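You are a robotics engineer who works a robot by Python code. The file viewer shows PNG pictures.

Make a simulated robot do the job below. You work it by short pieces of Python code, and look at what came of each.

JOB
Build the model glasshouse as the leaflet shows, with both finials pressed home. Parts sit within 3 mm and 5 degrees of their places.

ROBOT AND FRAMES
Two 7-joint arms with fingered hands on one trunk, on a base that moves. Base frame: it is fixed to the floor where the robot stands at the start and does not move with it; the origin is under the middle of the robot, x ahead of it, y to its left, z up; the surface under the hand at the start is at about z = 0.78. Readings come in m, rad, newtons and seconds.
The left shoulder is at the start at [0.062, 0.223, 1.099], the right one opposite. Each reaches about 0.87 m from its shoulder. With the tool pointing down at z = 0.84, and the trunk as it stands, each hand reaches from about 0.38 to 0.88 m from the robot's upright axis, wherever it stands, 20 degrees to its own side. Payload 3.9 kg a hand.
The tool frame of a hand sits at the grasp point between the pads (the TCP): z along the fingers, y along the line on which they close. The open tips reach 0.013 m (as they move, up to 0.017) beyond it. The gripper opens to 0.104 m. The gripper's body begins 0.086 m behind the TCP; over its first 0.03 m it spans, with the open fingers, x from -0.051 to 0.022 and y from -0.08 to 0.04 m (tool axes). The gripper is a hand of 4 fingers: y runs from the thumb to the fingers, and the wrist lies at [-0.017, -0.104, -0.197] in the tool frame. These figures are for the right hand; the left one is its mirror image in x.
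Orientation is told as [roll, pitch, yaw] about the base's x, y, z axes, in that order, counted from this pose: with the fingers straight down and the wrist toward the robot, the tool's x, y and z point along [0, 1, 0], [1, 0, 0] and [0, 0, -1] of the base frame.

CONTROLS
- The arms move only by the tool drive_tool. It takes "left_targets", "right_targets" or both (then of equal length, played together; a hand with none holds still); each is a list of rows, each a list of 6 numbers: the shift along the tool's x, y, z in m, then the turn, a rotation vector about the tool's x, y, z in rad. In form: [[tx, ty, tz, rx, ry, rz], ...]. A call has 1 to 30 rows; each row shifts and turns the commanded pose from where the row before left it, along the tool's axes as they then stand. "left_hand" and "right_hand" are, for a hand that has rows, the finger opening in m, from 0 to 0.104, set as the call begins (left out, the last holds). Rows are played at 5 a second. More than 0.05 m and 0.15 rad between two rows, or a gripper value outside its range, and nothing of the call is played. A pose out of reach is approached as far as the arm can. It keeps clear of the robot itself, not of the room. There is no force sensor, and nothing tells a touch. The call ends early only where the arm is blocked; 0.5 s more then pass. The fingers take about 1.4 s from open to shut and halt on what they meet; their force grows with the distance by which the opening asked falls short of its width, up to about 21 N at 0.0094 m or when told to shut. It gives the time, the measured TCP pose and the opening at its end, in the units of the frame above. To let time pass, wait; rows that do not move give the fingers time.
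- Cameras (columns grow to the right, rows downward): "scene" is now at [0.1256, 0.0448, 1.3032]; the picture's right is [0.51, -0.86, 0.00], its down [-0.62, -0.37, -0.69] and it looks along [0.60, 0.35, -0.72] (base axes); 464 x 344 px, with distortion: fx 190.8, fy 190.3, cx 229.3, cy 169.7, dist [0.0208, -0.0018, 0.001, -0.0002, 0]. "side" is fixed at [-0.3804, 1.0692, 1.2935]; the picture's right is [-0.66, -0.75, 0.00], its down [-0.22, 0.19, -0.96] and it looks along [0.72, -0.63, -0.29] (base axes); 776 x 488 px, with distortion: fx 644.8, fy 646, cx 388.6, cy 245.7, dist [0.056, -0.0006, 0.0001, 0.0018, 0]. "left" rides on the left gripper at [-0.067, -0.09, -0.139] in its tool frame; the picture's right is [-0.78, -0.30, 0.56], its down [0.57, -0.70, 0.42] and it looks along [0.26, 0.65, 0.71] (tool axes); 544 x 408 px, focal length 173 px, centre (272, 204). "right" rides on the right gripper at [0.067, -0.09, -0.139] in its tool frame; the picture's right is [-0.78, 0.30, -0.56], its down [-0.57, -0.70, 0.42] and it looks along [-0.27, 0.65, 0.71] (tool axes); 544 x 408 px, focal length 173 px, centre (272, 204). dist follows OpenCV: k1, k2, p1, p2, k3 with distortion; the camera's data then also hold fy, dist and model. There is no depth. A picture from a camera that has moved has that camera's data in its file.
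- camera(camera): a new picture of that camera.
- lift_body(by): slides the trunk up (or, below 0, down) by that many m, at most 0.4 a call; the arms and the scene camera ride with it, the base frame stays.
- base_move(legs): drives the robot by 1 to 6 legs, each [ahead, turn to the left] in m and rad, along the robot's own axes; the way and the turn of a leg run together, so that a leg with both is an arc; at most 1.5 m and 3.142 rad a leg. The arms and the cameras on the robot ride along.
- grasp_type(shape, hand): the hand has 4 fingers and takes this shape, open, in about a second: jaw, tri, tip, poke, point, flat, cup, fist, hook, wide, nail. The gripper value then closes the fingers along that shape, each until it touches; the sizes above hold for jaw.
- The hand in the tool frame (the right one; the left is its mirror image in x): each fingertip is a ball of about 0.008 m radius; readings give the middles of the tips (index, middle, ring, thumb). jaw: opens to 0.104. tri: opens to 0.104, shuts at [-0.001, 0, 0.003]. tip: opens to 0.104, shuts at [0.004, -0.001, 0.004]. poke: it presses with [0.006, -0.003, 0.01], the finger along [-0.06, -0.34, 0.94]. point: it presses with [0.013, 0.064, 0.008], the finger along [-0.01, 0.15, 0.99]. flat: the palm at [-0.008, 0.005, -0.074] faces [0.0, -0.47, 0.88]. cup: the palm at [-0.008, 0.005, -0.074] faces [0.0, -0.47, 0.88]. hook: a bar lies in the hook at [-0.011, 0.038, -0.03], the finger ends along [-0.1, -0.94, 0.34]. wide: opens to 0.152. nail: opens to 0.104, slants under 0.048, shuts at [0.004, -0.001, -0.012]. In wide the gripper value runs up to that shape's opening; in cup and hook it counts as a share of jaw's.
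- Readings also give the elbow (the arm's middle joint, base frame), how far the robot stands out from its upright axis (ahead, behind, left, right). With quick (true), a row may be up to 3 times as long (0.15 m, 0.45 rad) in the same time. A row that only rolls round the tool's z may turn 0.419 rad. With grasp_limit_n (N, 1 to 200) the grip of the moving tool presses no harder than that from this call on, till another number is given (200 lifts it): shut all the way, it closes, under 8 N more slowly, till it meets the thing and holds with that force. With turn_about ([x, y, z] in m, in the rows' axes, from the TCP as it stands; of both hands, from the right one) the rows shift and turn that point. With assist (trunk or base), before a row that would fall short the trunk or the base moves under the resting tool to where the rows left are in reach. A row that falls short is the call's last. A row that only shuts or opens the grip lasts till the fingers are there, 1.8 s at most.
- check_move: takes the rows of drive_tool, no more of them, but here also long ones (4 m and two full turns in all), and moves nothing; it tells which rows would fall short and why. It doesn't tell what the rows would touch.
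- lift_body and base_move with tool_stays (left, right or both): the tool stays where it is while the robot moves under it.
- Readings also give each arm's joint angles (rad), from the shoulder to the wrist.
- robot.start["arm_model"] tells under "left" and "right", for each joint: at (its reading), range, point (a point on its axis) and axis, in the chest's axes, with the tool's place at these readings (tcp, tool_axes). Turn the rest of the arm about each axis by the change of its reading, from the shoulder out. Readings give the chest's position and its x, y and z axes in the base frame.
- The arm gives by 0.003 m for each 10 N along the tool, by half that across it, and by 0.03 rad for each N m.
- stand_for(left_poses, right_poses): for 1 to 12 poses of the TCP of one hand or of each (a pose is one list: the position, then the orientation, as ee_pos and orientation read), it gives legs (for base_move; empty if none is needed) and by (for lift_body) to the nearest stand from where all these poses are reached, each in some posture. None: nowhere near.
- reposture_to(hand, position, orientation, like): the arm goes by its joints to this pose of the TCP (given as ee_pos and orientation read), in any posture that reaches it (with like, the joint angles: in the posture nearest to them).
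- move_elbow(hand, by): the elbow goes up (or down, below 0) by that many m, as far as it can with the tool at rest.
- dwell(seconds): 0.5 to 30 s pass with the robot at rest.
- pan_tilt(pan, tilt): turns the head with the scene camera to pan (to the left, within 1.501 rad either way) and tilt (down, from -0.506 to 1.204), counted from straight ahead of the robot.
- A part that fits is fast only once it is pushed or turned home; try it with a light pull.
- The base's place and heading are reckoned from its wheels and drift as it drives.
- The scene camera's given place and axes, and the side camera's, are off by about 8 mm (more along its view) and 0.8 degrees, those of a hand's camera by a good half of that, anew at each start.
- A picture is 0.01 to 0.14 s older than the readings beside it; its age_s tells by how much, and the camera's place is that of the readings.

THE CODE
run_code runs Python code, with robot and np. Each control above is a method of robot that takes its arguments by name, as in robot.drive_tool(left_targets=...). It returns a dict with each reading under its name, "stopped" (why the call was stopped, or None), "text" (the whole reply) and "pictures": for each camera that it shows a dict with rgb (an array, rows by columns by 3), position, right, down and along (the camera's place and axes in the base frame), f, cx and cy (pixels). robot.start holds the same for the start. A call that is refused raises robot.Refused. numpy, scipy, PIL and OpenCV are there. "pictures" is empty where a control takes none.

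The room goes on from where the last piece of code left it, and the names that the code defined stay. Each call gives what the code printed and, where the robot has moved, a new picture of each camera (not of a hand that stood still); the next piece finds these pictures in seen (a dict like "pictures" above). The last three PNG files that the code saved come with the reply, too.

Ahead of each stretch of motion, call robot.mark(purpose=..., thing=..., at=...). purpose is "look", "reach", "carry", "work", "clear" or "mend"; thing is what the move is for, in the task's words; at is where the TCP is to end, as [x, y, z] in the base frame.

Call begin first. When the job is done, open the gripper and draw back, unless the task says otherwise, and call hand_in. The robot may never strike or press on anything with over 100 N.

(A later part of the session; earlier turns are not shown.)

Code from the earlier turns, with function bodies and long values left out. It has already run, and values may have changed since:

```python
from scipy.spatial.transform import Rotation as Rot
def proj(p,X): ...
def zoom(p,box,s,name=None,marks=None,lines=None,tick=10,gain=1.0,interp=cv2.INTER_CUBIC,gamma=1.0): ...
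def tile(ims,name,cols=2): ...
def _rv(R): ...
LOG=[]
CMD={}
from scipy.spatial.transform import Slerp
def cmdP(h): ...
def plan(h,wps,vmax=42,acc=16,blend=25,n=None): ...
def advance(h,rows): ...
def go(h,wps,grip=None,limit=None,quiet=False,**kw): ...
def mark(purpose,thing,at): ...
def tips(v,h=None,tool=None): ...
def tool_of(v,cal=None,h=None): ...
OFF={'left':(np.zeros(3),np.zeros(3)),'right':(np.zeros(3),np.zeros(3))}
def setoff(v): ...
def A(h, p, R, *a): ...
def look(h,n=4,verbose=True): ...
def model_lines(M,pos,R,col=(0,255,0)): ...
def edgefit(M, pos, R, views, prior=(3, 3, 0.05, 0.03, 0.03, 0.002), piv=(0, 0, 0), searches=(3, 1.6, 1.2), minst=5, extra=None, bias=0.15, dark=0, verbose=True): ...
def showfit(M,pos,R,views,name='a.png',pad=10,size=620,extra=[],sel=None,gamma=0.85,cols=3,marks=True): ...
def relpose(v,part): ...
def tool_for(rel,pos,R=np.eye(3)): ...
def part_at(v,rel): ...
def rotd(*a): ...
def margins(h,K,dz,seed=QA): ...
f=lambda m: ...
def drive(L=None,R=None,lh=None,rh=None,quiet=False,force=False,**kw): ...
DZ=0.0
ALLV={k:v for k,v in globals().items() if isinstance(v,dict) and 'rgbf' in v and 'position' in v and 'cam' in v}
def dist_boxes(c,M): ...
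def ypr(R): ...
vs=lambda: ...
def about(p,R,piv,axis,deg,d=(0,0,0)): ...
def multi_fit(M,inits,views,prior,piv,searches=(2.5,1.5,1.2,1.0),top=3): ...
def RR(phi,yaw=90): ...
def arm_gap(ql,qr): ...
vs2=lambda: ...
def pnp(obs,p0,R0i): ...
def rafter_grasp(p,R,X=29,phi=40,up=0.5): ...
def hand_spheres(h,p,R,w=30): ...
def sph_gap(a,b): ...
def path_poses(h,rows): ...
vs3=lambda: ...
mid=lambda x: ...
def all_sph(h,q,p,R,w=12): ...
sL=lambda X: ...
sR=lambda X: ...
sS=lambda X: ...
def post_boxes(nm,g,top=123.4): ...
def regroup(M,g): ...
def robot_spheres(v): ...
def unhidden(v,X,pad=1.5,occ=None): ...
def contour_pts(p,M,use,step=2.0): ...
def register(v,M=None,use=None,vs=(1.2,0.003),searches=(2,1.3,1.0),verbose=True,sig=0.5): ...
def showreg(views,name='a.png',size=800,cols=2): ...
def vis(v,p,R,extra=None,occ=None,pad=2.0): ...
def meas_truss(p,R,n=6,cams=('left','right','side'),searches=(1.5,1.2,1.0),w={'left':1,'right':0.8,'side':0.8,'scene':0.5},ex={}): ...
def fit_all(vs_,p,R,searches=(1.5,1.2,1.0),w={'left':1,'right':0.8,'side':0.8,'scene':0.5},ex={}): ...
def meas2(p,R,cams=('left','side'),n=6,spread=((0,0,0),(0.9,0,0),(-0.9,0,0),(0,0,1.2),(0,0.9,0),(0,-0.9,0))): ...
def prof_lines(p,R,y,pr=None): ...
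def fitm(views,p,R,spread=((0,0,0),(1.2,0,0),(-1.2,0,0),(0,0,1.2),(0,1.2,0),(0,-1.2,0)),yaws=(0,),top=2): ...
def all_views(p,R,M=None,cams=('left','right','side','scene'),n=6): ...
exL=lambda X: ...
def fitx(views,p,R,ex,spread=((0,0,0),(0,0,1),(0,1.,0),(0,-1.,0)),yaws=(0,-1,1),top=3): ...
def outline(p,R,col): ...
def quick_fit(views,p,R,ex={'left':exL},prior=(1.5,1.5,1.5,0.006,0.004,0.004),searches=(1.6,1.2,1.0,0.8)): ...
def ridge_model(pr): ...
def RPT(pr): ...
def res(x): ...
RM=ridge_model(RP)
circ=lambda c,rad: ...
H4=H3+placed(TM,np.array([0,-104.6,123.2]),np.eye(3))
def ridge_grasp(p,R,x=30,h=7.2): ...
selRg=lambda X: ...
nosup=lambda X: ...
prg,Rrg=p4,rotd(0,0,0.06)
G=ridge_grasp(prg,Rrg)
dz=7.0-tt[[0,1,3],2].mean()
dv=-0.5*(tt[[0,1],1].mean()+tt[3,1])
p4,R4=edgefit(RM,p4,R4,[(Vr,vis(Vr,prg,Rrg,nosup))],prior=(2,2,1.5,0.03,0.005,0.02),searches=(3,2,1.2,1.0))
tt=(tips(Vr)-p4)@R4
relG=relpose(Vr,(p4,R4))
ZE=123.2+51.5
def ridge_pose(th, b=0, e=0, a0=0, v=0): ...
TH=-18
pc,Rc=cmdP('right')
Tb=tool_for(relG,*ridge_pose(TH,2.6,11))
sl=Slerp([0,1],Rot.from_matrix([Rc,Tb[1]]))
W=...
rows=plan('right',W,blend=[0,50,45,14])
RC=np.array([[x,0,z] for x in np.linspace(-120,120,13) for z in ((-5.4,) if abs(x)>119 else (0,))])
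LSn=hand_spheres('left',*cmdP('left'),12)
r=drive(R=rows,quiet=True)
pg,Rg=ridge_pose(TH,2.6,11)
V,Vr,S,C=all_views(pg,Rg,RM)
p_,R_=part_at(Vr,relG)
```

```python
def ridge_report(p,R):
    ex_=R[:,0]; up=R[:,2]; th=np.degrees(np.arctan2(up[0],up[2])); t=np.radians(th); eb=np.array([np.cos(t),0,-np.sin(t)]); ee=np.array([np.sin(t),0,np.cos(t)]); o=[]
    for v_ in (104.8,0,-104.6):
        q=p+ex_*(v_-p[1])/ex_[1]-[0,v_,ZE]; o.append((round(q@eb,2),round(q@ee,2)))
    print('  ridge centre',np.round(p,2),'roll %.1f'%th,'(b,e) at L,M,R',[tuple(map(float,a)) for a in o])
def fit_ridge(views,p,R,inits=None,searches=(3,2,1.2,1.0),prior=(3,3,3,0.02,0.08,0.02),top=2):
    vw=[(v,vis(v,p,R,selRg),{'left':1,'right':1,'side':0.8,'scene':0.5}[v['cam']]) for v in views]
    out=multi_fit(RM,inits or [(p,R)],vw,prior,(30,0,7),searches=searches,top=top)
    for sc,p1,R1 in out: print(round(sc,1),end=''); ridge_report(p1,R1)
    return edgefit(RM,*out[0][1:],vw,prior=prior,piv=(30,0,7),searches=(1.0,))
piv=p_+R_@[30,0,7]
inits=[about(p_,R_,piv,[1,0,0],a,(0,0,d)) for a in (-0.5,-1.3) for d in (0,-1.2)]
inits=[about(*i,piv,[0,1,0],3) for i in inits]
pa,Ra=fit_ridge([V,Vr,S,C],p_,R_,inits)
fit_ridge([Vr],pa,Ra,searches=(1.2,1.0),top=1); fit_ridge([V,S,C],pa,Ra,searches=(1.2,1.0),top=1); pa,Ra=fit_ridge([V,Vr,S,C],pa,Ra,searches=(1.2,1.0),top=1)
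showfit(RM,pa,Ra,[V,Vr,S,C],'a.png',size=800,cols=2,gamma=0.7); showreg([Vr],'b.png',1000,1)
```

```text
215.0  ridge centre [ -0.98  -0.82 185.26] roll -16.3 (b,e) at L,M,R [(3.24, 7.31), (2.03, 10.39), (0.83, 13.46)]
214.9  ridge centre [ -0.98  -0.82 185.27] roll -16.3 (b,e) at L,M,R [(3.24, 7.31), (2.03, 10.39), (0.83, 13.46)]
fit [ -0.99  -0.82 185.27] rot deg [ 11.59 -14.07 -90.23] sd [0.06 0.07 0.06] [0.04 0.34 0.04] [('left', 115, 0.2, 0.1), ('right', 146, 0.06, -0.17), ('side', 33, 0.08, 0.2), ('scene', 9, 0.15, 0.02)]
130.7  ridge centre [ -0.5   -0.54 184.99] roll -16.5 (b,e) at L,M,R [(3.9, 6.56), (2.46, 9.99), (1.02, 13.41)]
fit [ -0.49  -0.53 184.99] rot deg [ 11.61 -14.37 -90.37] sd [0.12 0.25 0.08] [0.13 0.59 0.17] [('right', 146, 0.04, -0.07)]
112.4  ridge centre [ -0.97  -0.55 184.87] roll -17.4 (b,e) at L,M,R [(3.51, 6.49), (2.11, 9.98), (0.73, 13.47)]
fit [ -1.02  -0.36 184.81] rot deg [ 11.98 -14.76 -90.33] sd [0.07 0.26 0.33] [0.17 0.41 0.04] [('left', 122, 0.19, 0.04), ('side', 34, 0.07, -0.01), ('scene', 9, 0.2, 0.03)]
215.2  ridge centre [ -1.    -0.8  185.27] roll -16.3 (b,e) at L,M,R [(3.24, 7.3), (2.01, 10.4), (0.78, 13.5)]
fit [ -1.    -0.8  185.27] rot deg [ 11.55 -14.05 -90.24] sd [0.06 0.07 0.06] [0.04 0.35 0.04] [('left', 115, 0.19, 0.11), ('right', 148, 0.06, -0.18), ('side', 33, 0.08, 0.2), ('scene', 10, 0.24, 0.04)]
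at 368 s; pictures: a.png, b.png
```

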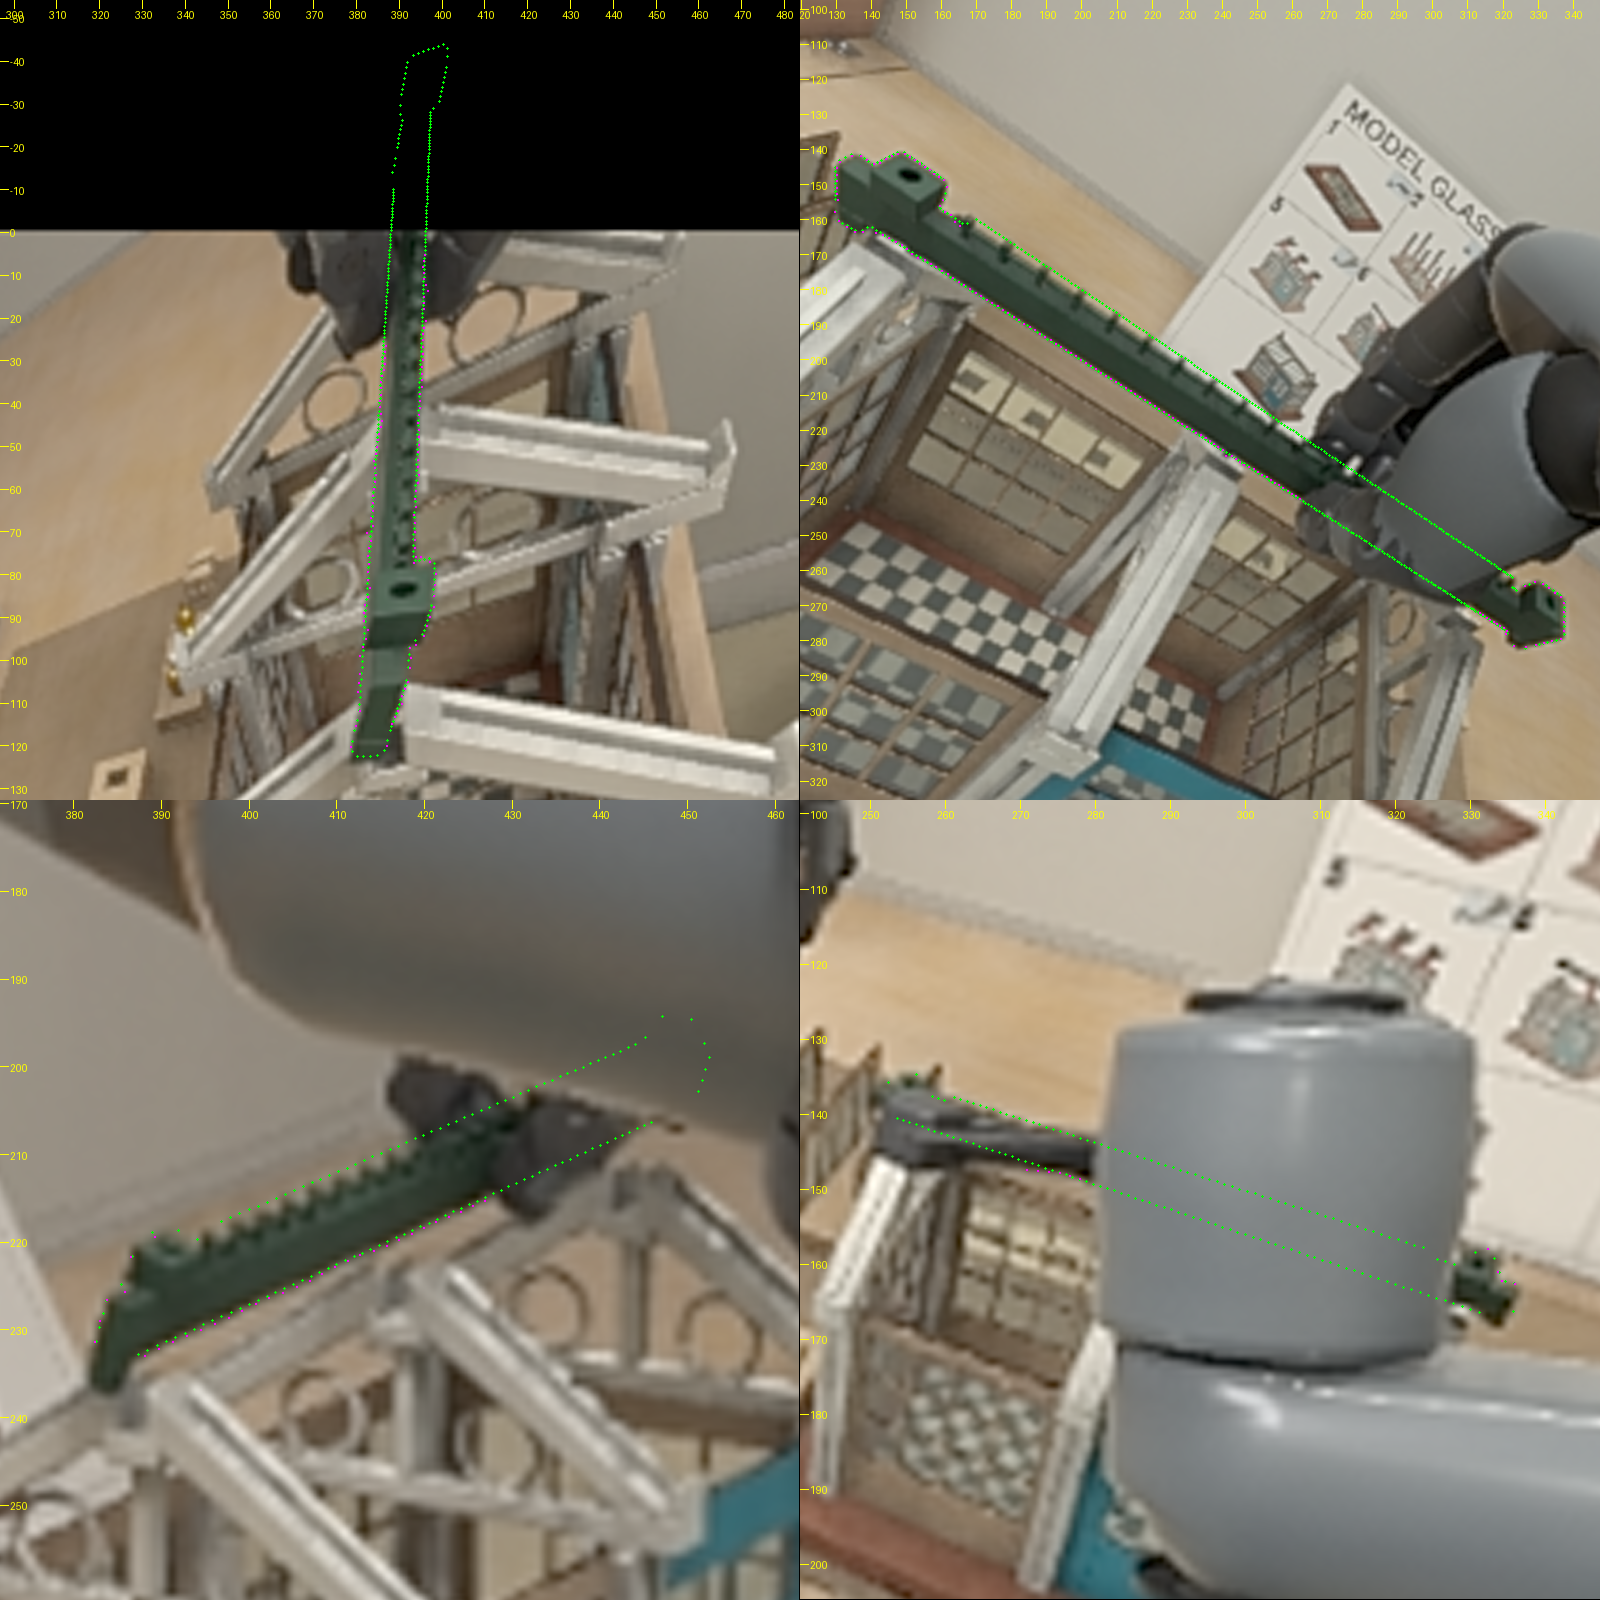

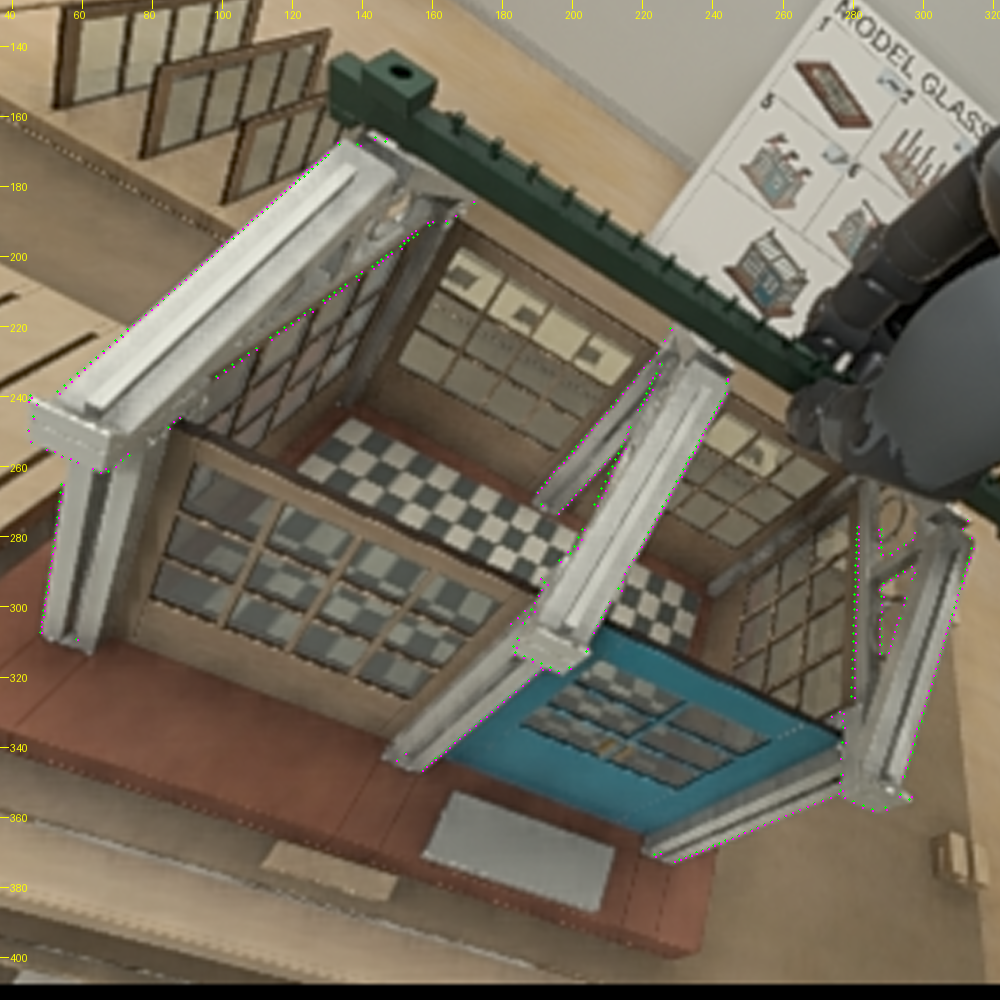

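```python
relG=relpose(Vr,(pa,Ra)); ALLV.update(VR19=Vr,VO4=V)
TH=-17
r=go('right',[A('right',*tool_for(relG,*ridge_pose(TH,2.6,7.0)),5),A('right',*tool_for(relG,*ridge_pose(TH,2.6,4.0)),3)],acc=4,blend=1,quiet=True); print(r['right_fingertips'])
pg,Rg=ridge_pose(TH,2.6,4)
V,Vr,S,C=all_views(pg,Rg,RM); setoff(Vr)
p_,R_=part_at(Vr,relG); ridge_report(p_,R_)
pa,Ra=fit_ridge([V,Vr,S,C],p_,R_,searches=(2,1.2,1.0),top=1)
fit_ridge([Vr],pa,Ra,searches=(1.2,1.0),top=1); fit_ridge([V,S,C],pa,Ra,searches=(1.2,1.0),top=1)
Lm=model_lines(RM[:-1],pa,Ra)+[(l,(255,0,0)) for v_ in (-104.6,0,104.8) for y in(-7,7) for l in prof_lines(np.array([0,v_,123.2]),np.eye(3),y)[::4]]
tile([zoom(Vr,(120,135,170,185),12,gamma=0.7,lines=Lm),zoom(Vr,(210,200,260,250),12,gamma=0.7,lines=Lm),zoom(Vr,(295,250,345,300),12,gamma=0.7,lines=Lm),zoom(V,(362,80,412,130),12,gamma=0.7,lines=Lm),zoom(V,(362,20,412,70),12,gamma=0.7,lines=Lm),zoom(S,(375,205,425,255),12,gamma=0.7,lines=Lm)],'a.png',3)
```

```text
[[0.0064, 0.0078, 0.0039], [-0.011, 0.008, 0.0025], [-0.0303, -0.0036, -0.0642], [0.0003, -0.0096, 0.0022]]
left tool [100.39 236.72 174.95] off [ 0.39  0.72 -3.05] [-2.3  1.3  0.8]
right tool [  0.58 -29.78 188.02] off [ 2.6  -0.77 -0.17] [-3.   0.1 -4.4]
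right tool [  0.28 -29.47 187.86] off [ 2.29 -0.47 -0.33] [-4.2 -1.4 -5.3]
  ridge centre [  2.65  -0.45 178.44] roll -17.0 (b,e) at L,M,R [(3.97, 2.7), (3.63, 2.8), (3.29, 2.9)]
166.1  ridge centre [  2.29  -0.34 178.58] roll -16.2 (b,e) at L,M,R [(3.97, 2.59), (3.29, 3.08), (2.6, 3.57)]
fit [  2.28  -0.34 178.58] rot deg [ 12.55 -12.9  -89.76] sd [0.06 0.07 0.07] [0.04 0.36 0.04] [('left', 121, 0.25, 0.23), ('right', 150, 0.04, -0.29), ('side', 30, 0.12, 0.19), ('scene', 9, 0.42, 0.02)]
135.0  ridge centre [  3.31  -0.03 178.06] roll -17.1 (b,e) at L,M,R [(4.98, 1.49), (4.15, 2.24), (3.32, 2.98)]
fit [  3.31  -0.02 178.06] rot deg [ 13.21 -13.74 -89.78] sd [0.12 0.26 0.08] [0.13 0.63 0.18] [('right', 149, 0.04, -0.08)]
103.0  ridge centre [  2.34   0.18 178.01] roll -17.4 (b,e) at L,M,R [(4.12, 1.73), (3.22, 2.46), (2.33, 3.18)]
fit [  2.35   0.15 178.02] rot deg [ 13.46 -14.   -89.78] sd [0.07 0.26 0.39] [0.19 0.38 0.04] [('left', 123, 0.17, 0.07), ('side', 30, 0.12, -0.01), ('scene', 10, 0.44, 0.09)]
at 369 s; pictures: scene, right, side, a.png
```

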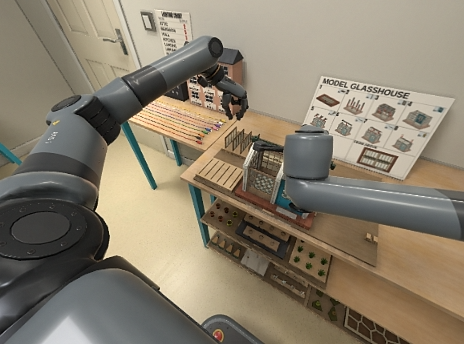

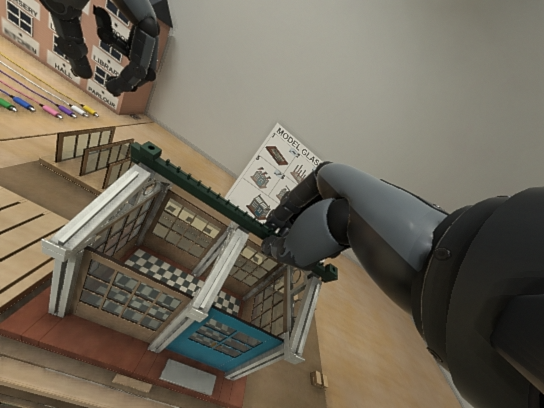

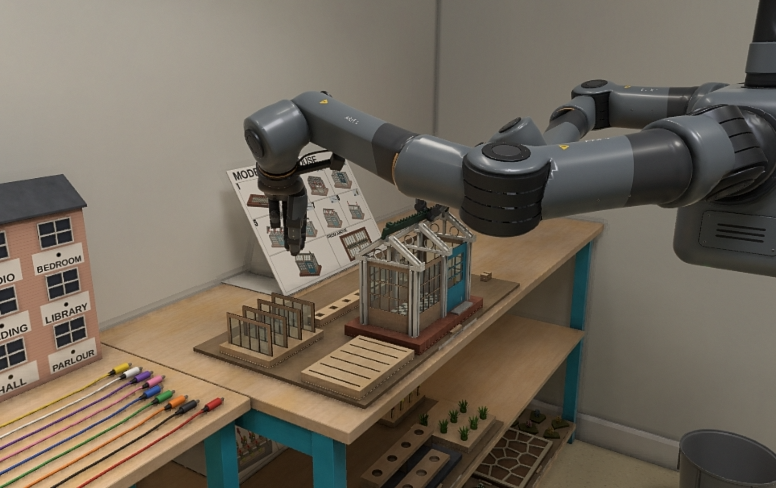

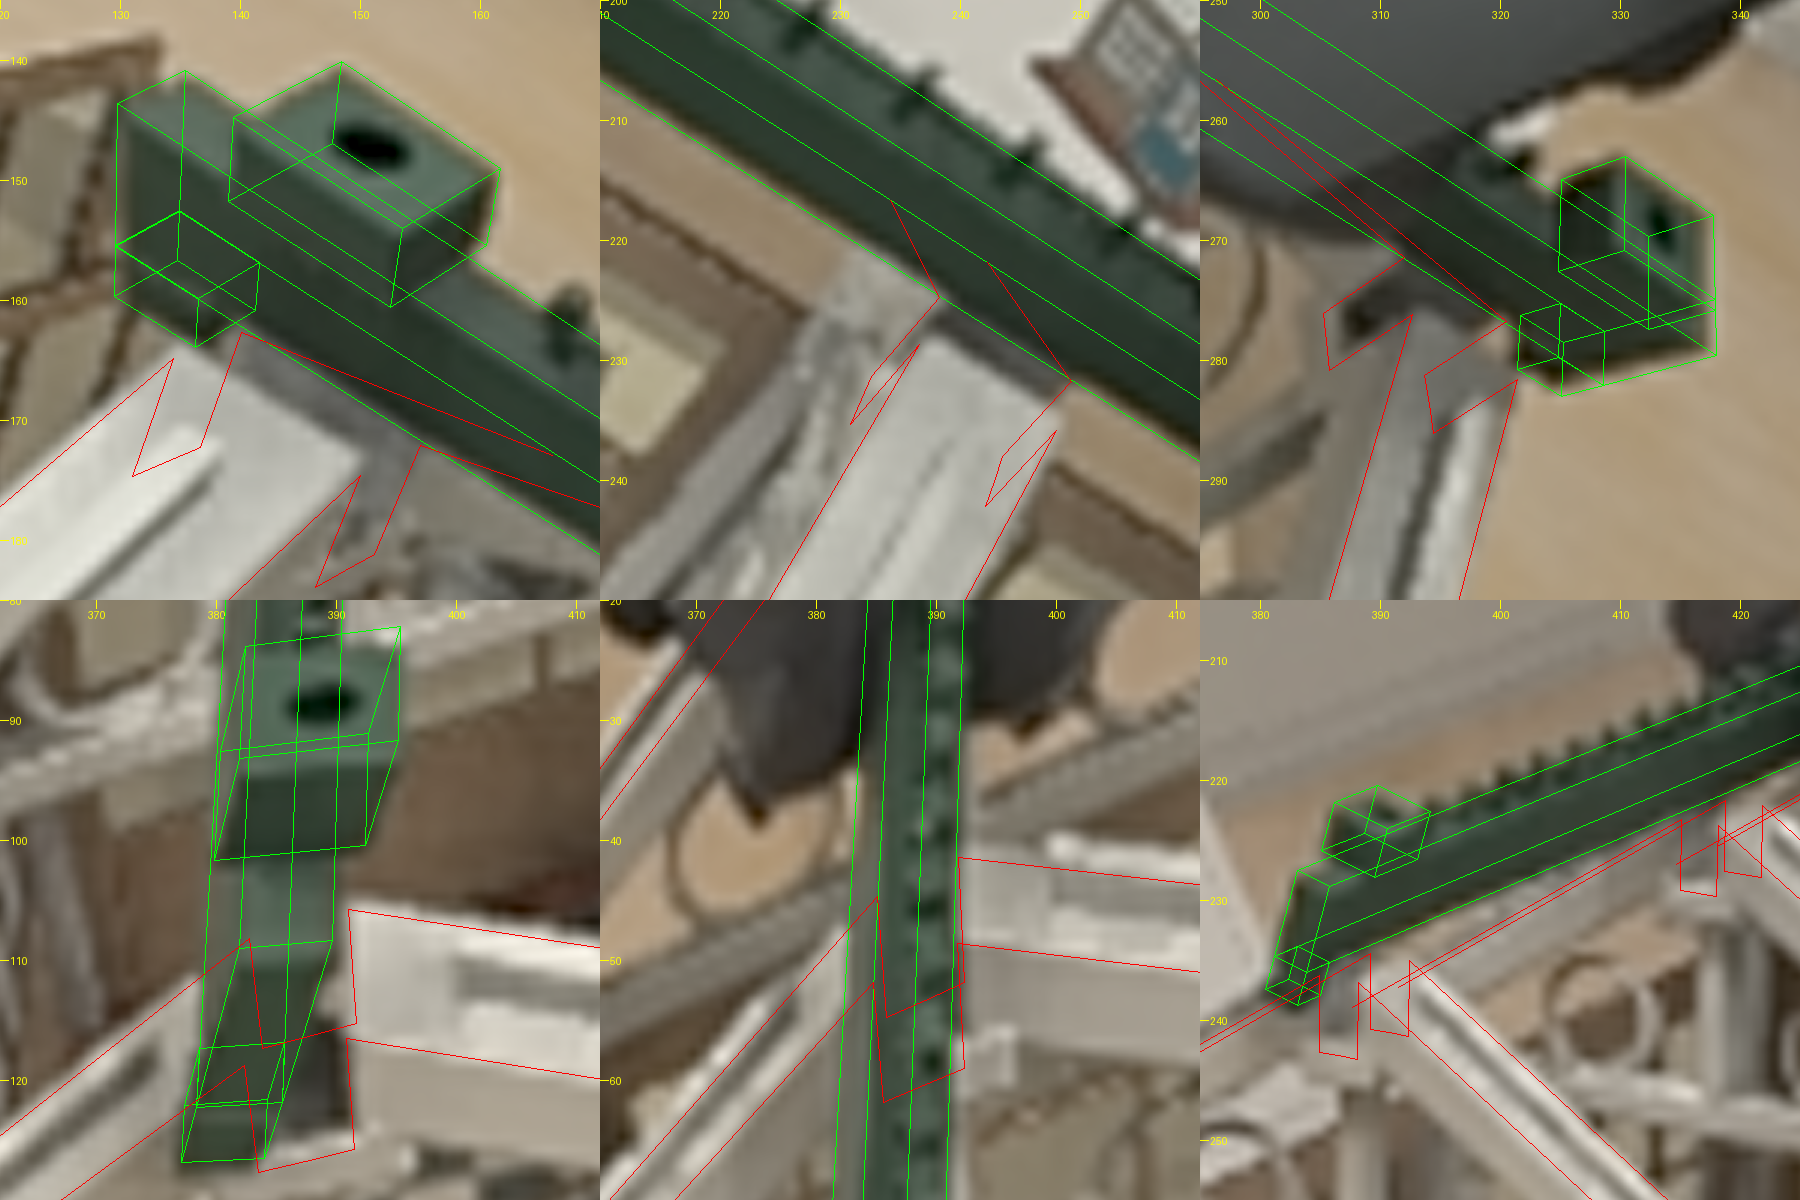

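```python
pa,Ra=fit_ridge([V,S,C],pa,Ra,searches=(1.2,1.0),top=1)
relG=relpose(Vr,(pa,Ra))
OFF['right']=(np.array([1.7,-0.3,0.0]),0.6*OFF['right'][1]+0.4*np.array([-0.0043,-0.0009,-0.0019]))
def seg_rows(h,wps,**kw):
    keep=CMD[h]; rows=[]
    for w in wps:
        rr=plan(h,[w],**kw); advance(h,rr); rows+=rr
    CMD[h]=keep; return rows
def RW(th,b,e,v_,a0=0): return A('right',*tool_for(relG,*ridge_pose(th,b,e,a0)),v_)
rows=seg_rows('right',[RW(-17,2.6,-0.3,1.2),RW(-17,-1.5,-0.4,1.2),RW(-13,-1.5,-2.2,4)],acc=3); print(len(rows))
r=drive(R=rows,quiet=True); print(r['right_fingertips'])
pg,Rg=ridge_pose(-13,-1.5,-2.2)
V,Vr,S,C=all_views(pg,Rg,RM); setoff(Vr)
p_,R_=part_at(Vr,relG); ridge_report(p_,R_)
pa,Ra=fit_ridge([V,S,C],p_,R_,searches=(2,1.2,1.0),top=1); pb,Rb_=fit_ridge([Vr],pa,Ra,searches=(2,1.2,1.0),top=1)
def ridge_tiles(pa,Ra,name='a.png',lines=True):
    Lm=model_lines(RM[:-1],pa,Ra)+[(l,(255,0,0)) for v_ in (-104.6,0,104.8) for y in(-7,7) for l in prof_lines(np.array([0,v_,123.2]),np.eye(3),y)[::4]]
    if not lines: Lm=None
    bx=lambda v,X,h=25:(lambda q:(q[0]-h,q[1]-h,q[0]+h,q[1]+h))(proj(v,np.array(X,float))[0])
    tile([zoom(v,bx(v,X),12,gamma=0.7,lines=Lm) for v,X in((Vr,(0,106,176)),(Vr,(0,0,176)),(Vr,(0,-106,176)),(V,(0,106,178)),(V,(0,0,178)),(S,(0,60,176)))],name,3)
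ridge_tiles(pa,Ra); ridge_tiles(pa,Ra,'b.png',False)
```

```text
103.0  ridge centre [  2.34   0.18 178.01] roll -17.4 (b,e) at L,M,R [(4.12, 1.73), (3.22, 2.46), (2.33, 3.18)]
fit [  2.35   0.15 178.02] rot deg [ 13.46 -14.   -89.78] sd [0.07 0.26 0.39] [0.19 0.38 0.04] [('left', 123, 0.17, 0.07), ('side', 30, 0.12, -0.01), ('scene', 10, 0.44, 0.09)]
15
[[0.0064, 0.0078, 0.0039], [-0.0111, 0.0084, 0.0045], [-0.0303, -0.0036, -0.0642], [0.0003, -0.0096, 0.0022]]
left tool [100.25 236.84 175.46] off [ 0.25  0.84 -2.54] [-1.3  1.8  1.4]
right tool [ -3.05 -29.28 182.27] off [0.62 0.1  0.23] [-4.5  2.7 -0.3]
right tool [ -2.18 -28.57 181.6 ] off [ 1.49  0.81 -0.44] [-7.9  5.  -1.5]
  ridge centre [ -1.31   1.07 171.67] roll -12.6 (b,e) at L,M,R [(-2.27, -2.99), (-1.93, -2.67), (-1.6, -2.35)]
109.4  ridge centre [ -0.71   0.72 171.59] roll -11.5 (b,e) at L,M,R [(-2.77, -1.97), (-1.31, -2.91), (0.15, -3.85)]
fit [ -0.71   0.75 171.56] rot deg [  9.38  -8.66 -88.82] sd [0.05 0.3  0.43] [0.23 0.35 0.03] [('left', 126, 0.13, 0.06), ('side', 25, 0.05, -0.12), ('scene', 8, 0.35, 0.08)]
100.4  ridge centre [ -0.67   0.7  171.74] roll -12.0 (b,e) at L,M,R [(-3.16, -1.49), (-1.26, -2.76), (0.64, -4.03)]
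fit [ -0.67   0.69 171.75] rot deg [  9.88  -8.94 -88.52] sd [0.15 0.29 0.11] [0.17 0.67 0.18] [('right', 116, 0.07, -0.02)]
at 373 s; pictures: scene, right, side, a.png, b.png
```

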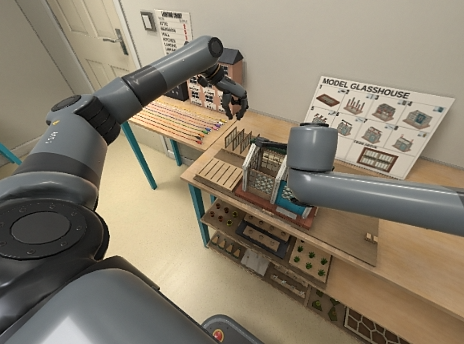

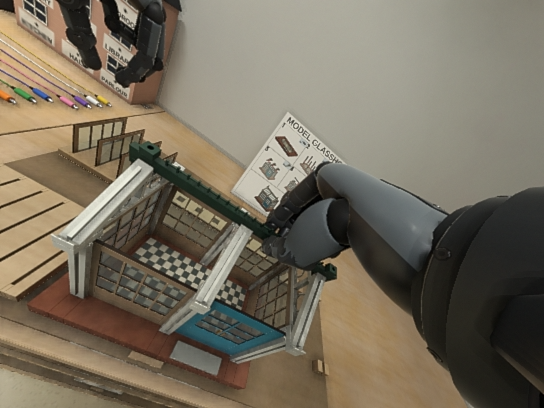

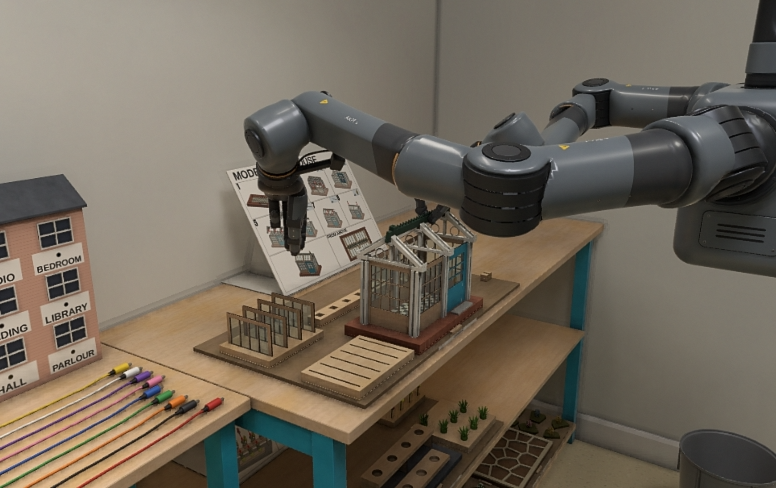

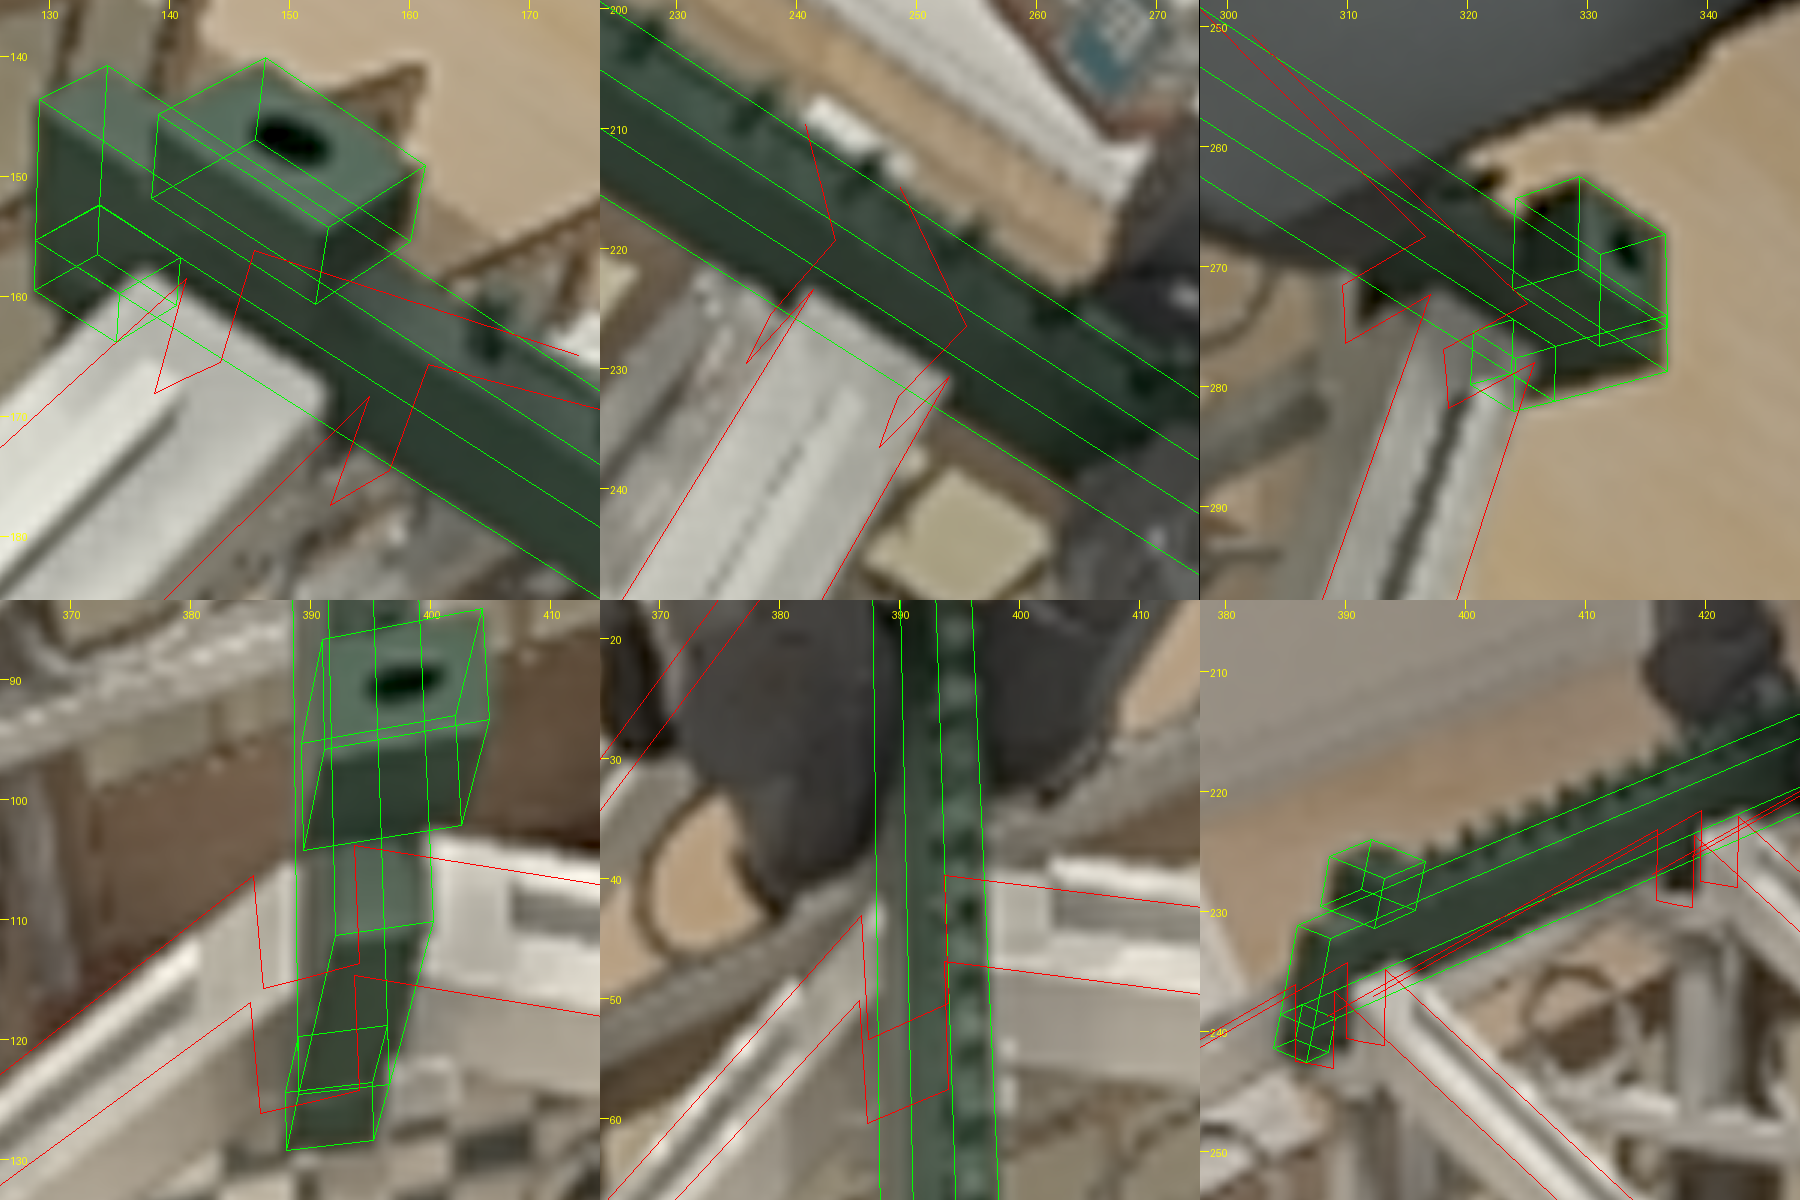

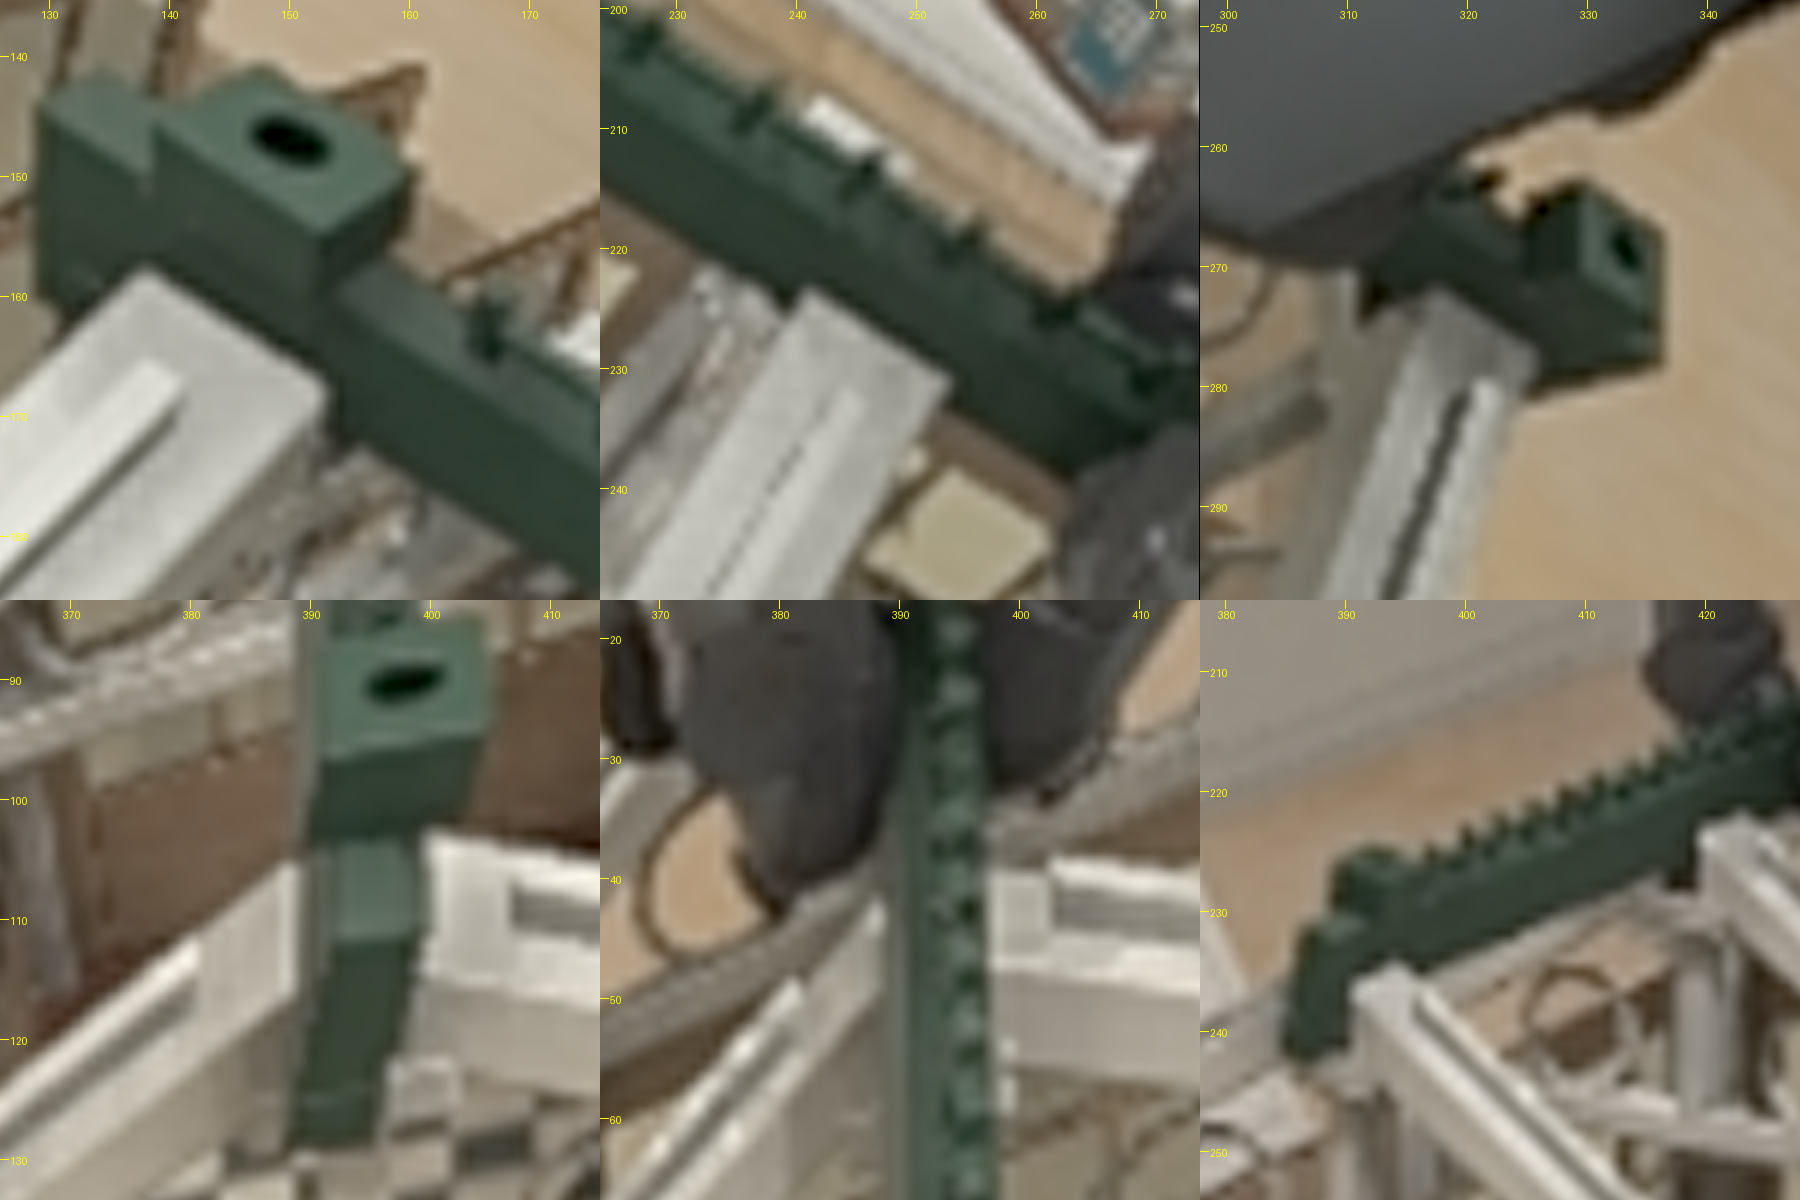

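```python
print(cmdP('right')[0], ypr(cmdP('right')[1]), OFF['right'])
print(relG)
pc,Rc=cmdP('right')
pa,Ra=(pc+OFF['right'][0]+Rc@relG[0],Rc@relG[1])
ridge_report(pa,Ra)
V,Vr,S,C=all_views(pa,Ra,RM)
print(tool_of(Vr)[0],ypr(tool_of(Vr)[1]))
pa,Ra=part_at(Vr,relG); ridge_report(pa,Ra)
pf,Rf=fit_ridge([V,S,C],pa,Ra,inits=[(pa,Ra),(np.array([-0.7,0.7,171.6]),rotd(0,0,1.3)@rotd(0,-11.5,0)@rotd(0,0,-90))])[:2]
ridge_report(pf,Rf)
ridge_tiles(pf,Rf,'a.png'); ridge_tiles(pf,Rf,'b.png',lines=False)
from PIL import Image
tile([zoom(v,(0,0,v['rgb'].shape[1],v['rgb'].shape[0]),1.5) for v in (V,Vr,S,C)],'c.png',2)
```

```text
[ -3.6707 -29.3804 182.0355] [ -89.11   16.81 -178.04] (array([ 1.4944,  0.806 , -0.4357]), array([-0.0079,  0.005 , -0.0015]))
(array([29.3609, -1.5256, 10.6731]), array([[-0.9994, -0.0145,  0.0325],
       [-0.0123,  0.9976,  0.0676],
       [-0.0334,  0.0672, -0.9972]]))
  ridge centre [ -1.3    1.15 171.91] roll -12.9 (b,e) at L,M,R [(-2.19, -1.91), (-1.89, -2.44), (-1.59, -2.96)]
left tool [100.26 236.85 175.46] off [ 0.26  0.85 -2.54] [-1.4  1.8  1.4]
right tool [ -3.05 -29.28 182.27] off [0.62 0.1  0.23] [-4.5  2.7 -0.3]
[ -2.1831 -28.5751 181.5875] [ -89.07   16.52 -178.51]
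  ridge centre [ -1.31   1.07 171.66] roll -12.6 (b,e) at L,M,R [(-2.26, -3.0), (-1.94, -2.68), (-1.62, -2.36)]
109.2  ridge centre [ -0.72   0.73 171.61] roll -11.5 (b,e) at L,M,R [(-2.77, -1.95), (-1.32, -2.89), (0.14, -3.83)]
109.1  ridge centre [ -0.72   0.73 171.6 ] roll -11.5 (b,e) at L,M,R [(-2.77, -1.95), (-1.32, -2.9), (0.13, -3.85)]
fit [ -0.72   0.75 171.57] rot deg [  9.4   -8.68 -88.83] sd [0.05 0.3  0.43] [0.23 0.35 0.03] [('left', 126, 0.13, 0.05), ('side', 25, 0.06, -0.12), ('scene', 8, 0.35, 0.08)]
  ridge centre [ -0.72   0.75 171.57] roll -11.5 (b,e) at L,M,R [(-2.77, -1.94), (-1.32, -2.93), (0.12, -3.92)]
at 373 s; pictures: a.png, b.png
```

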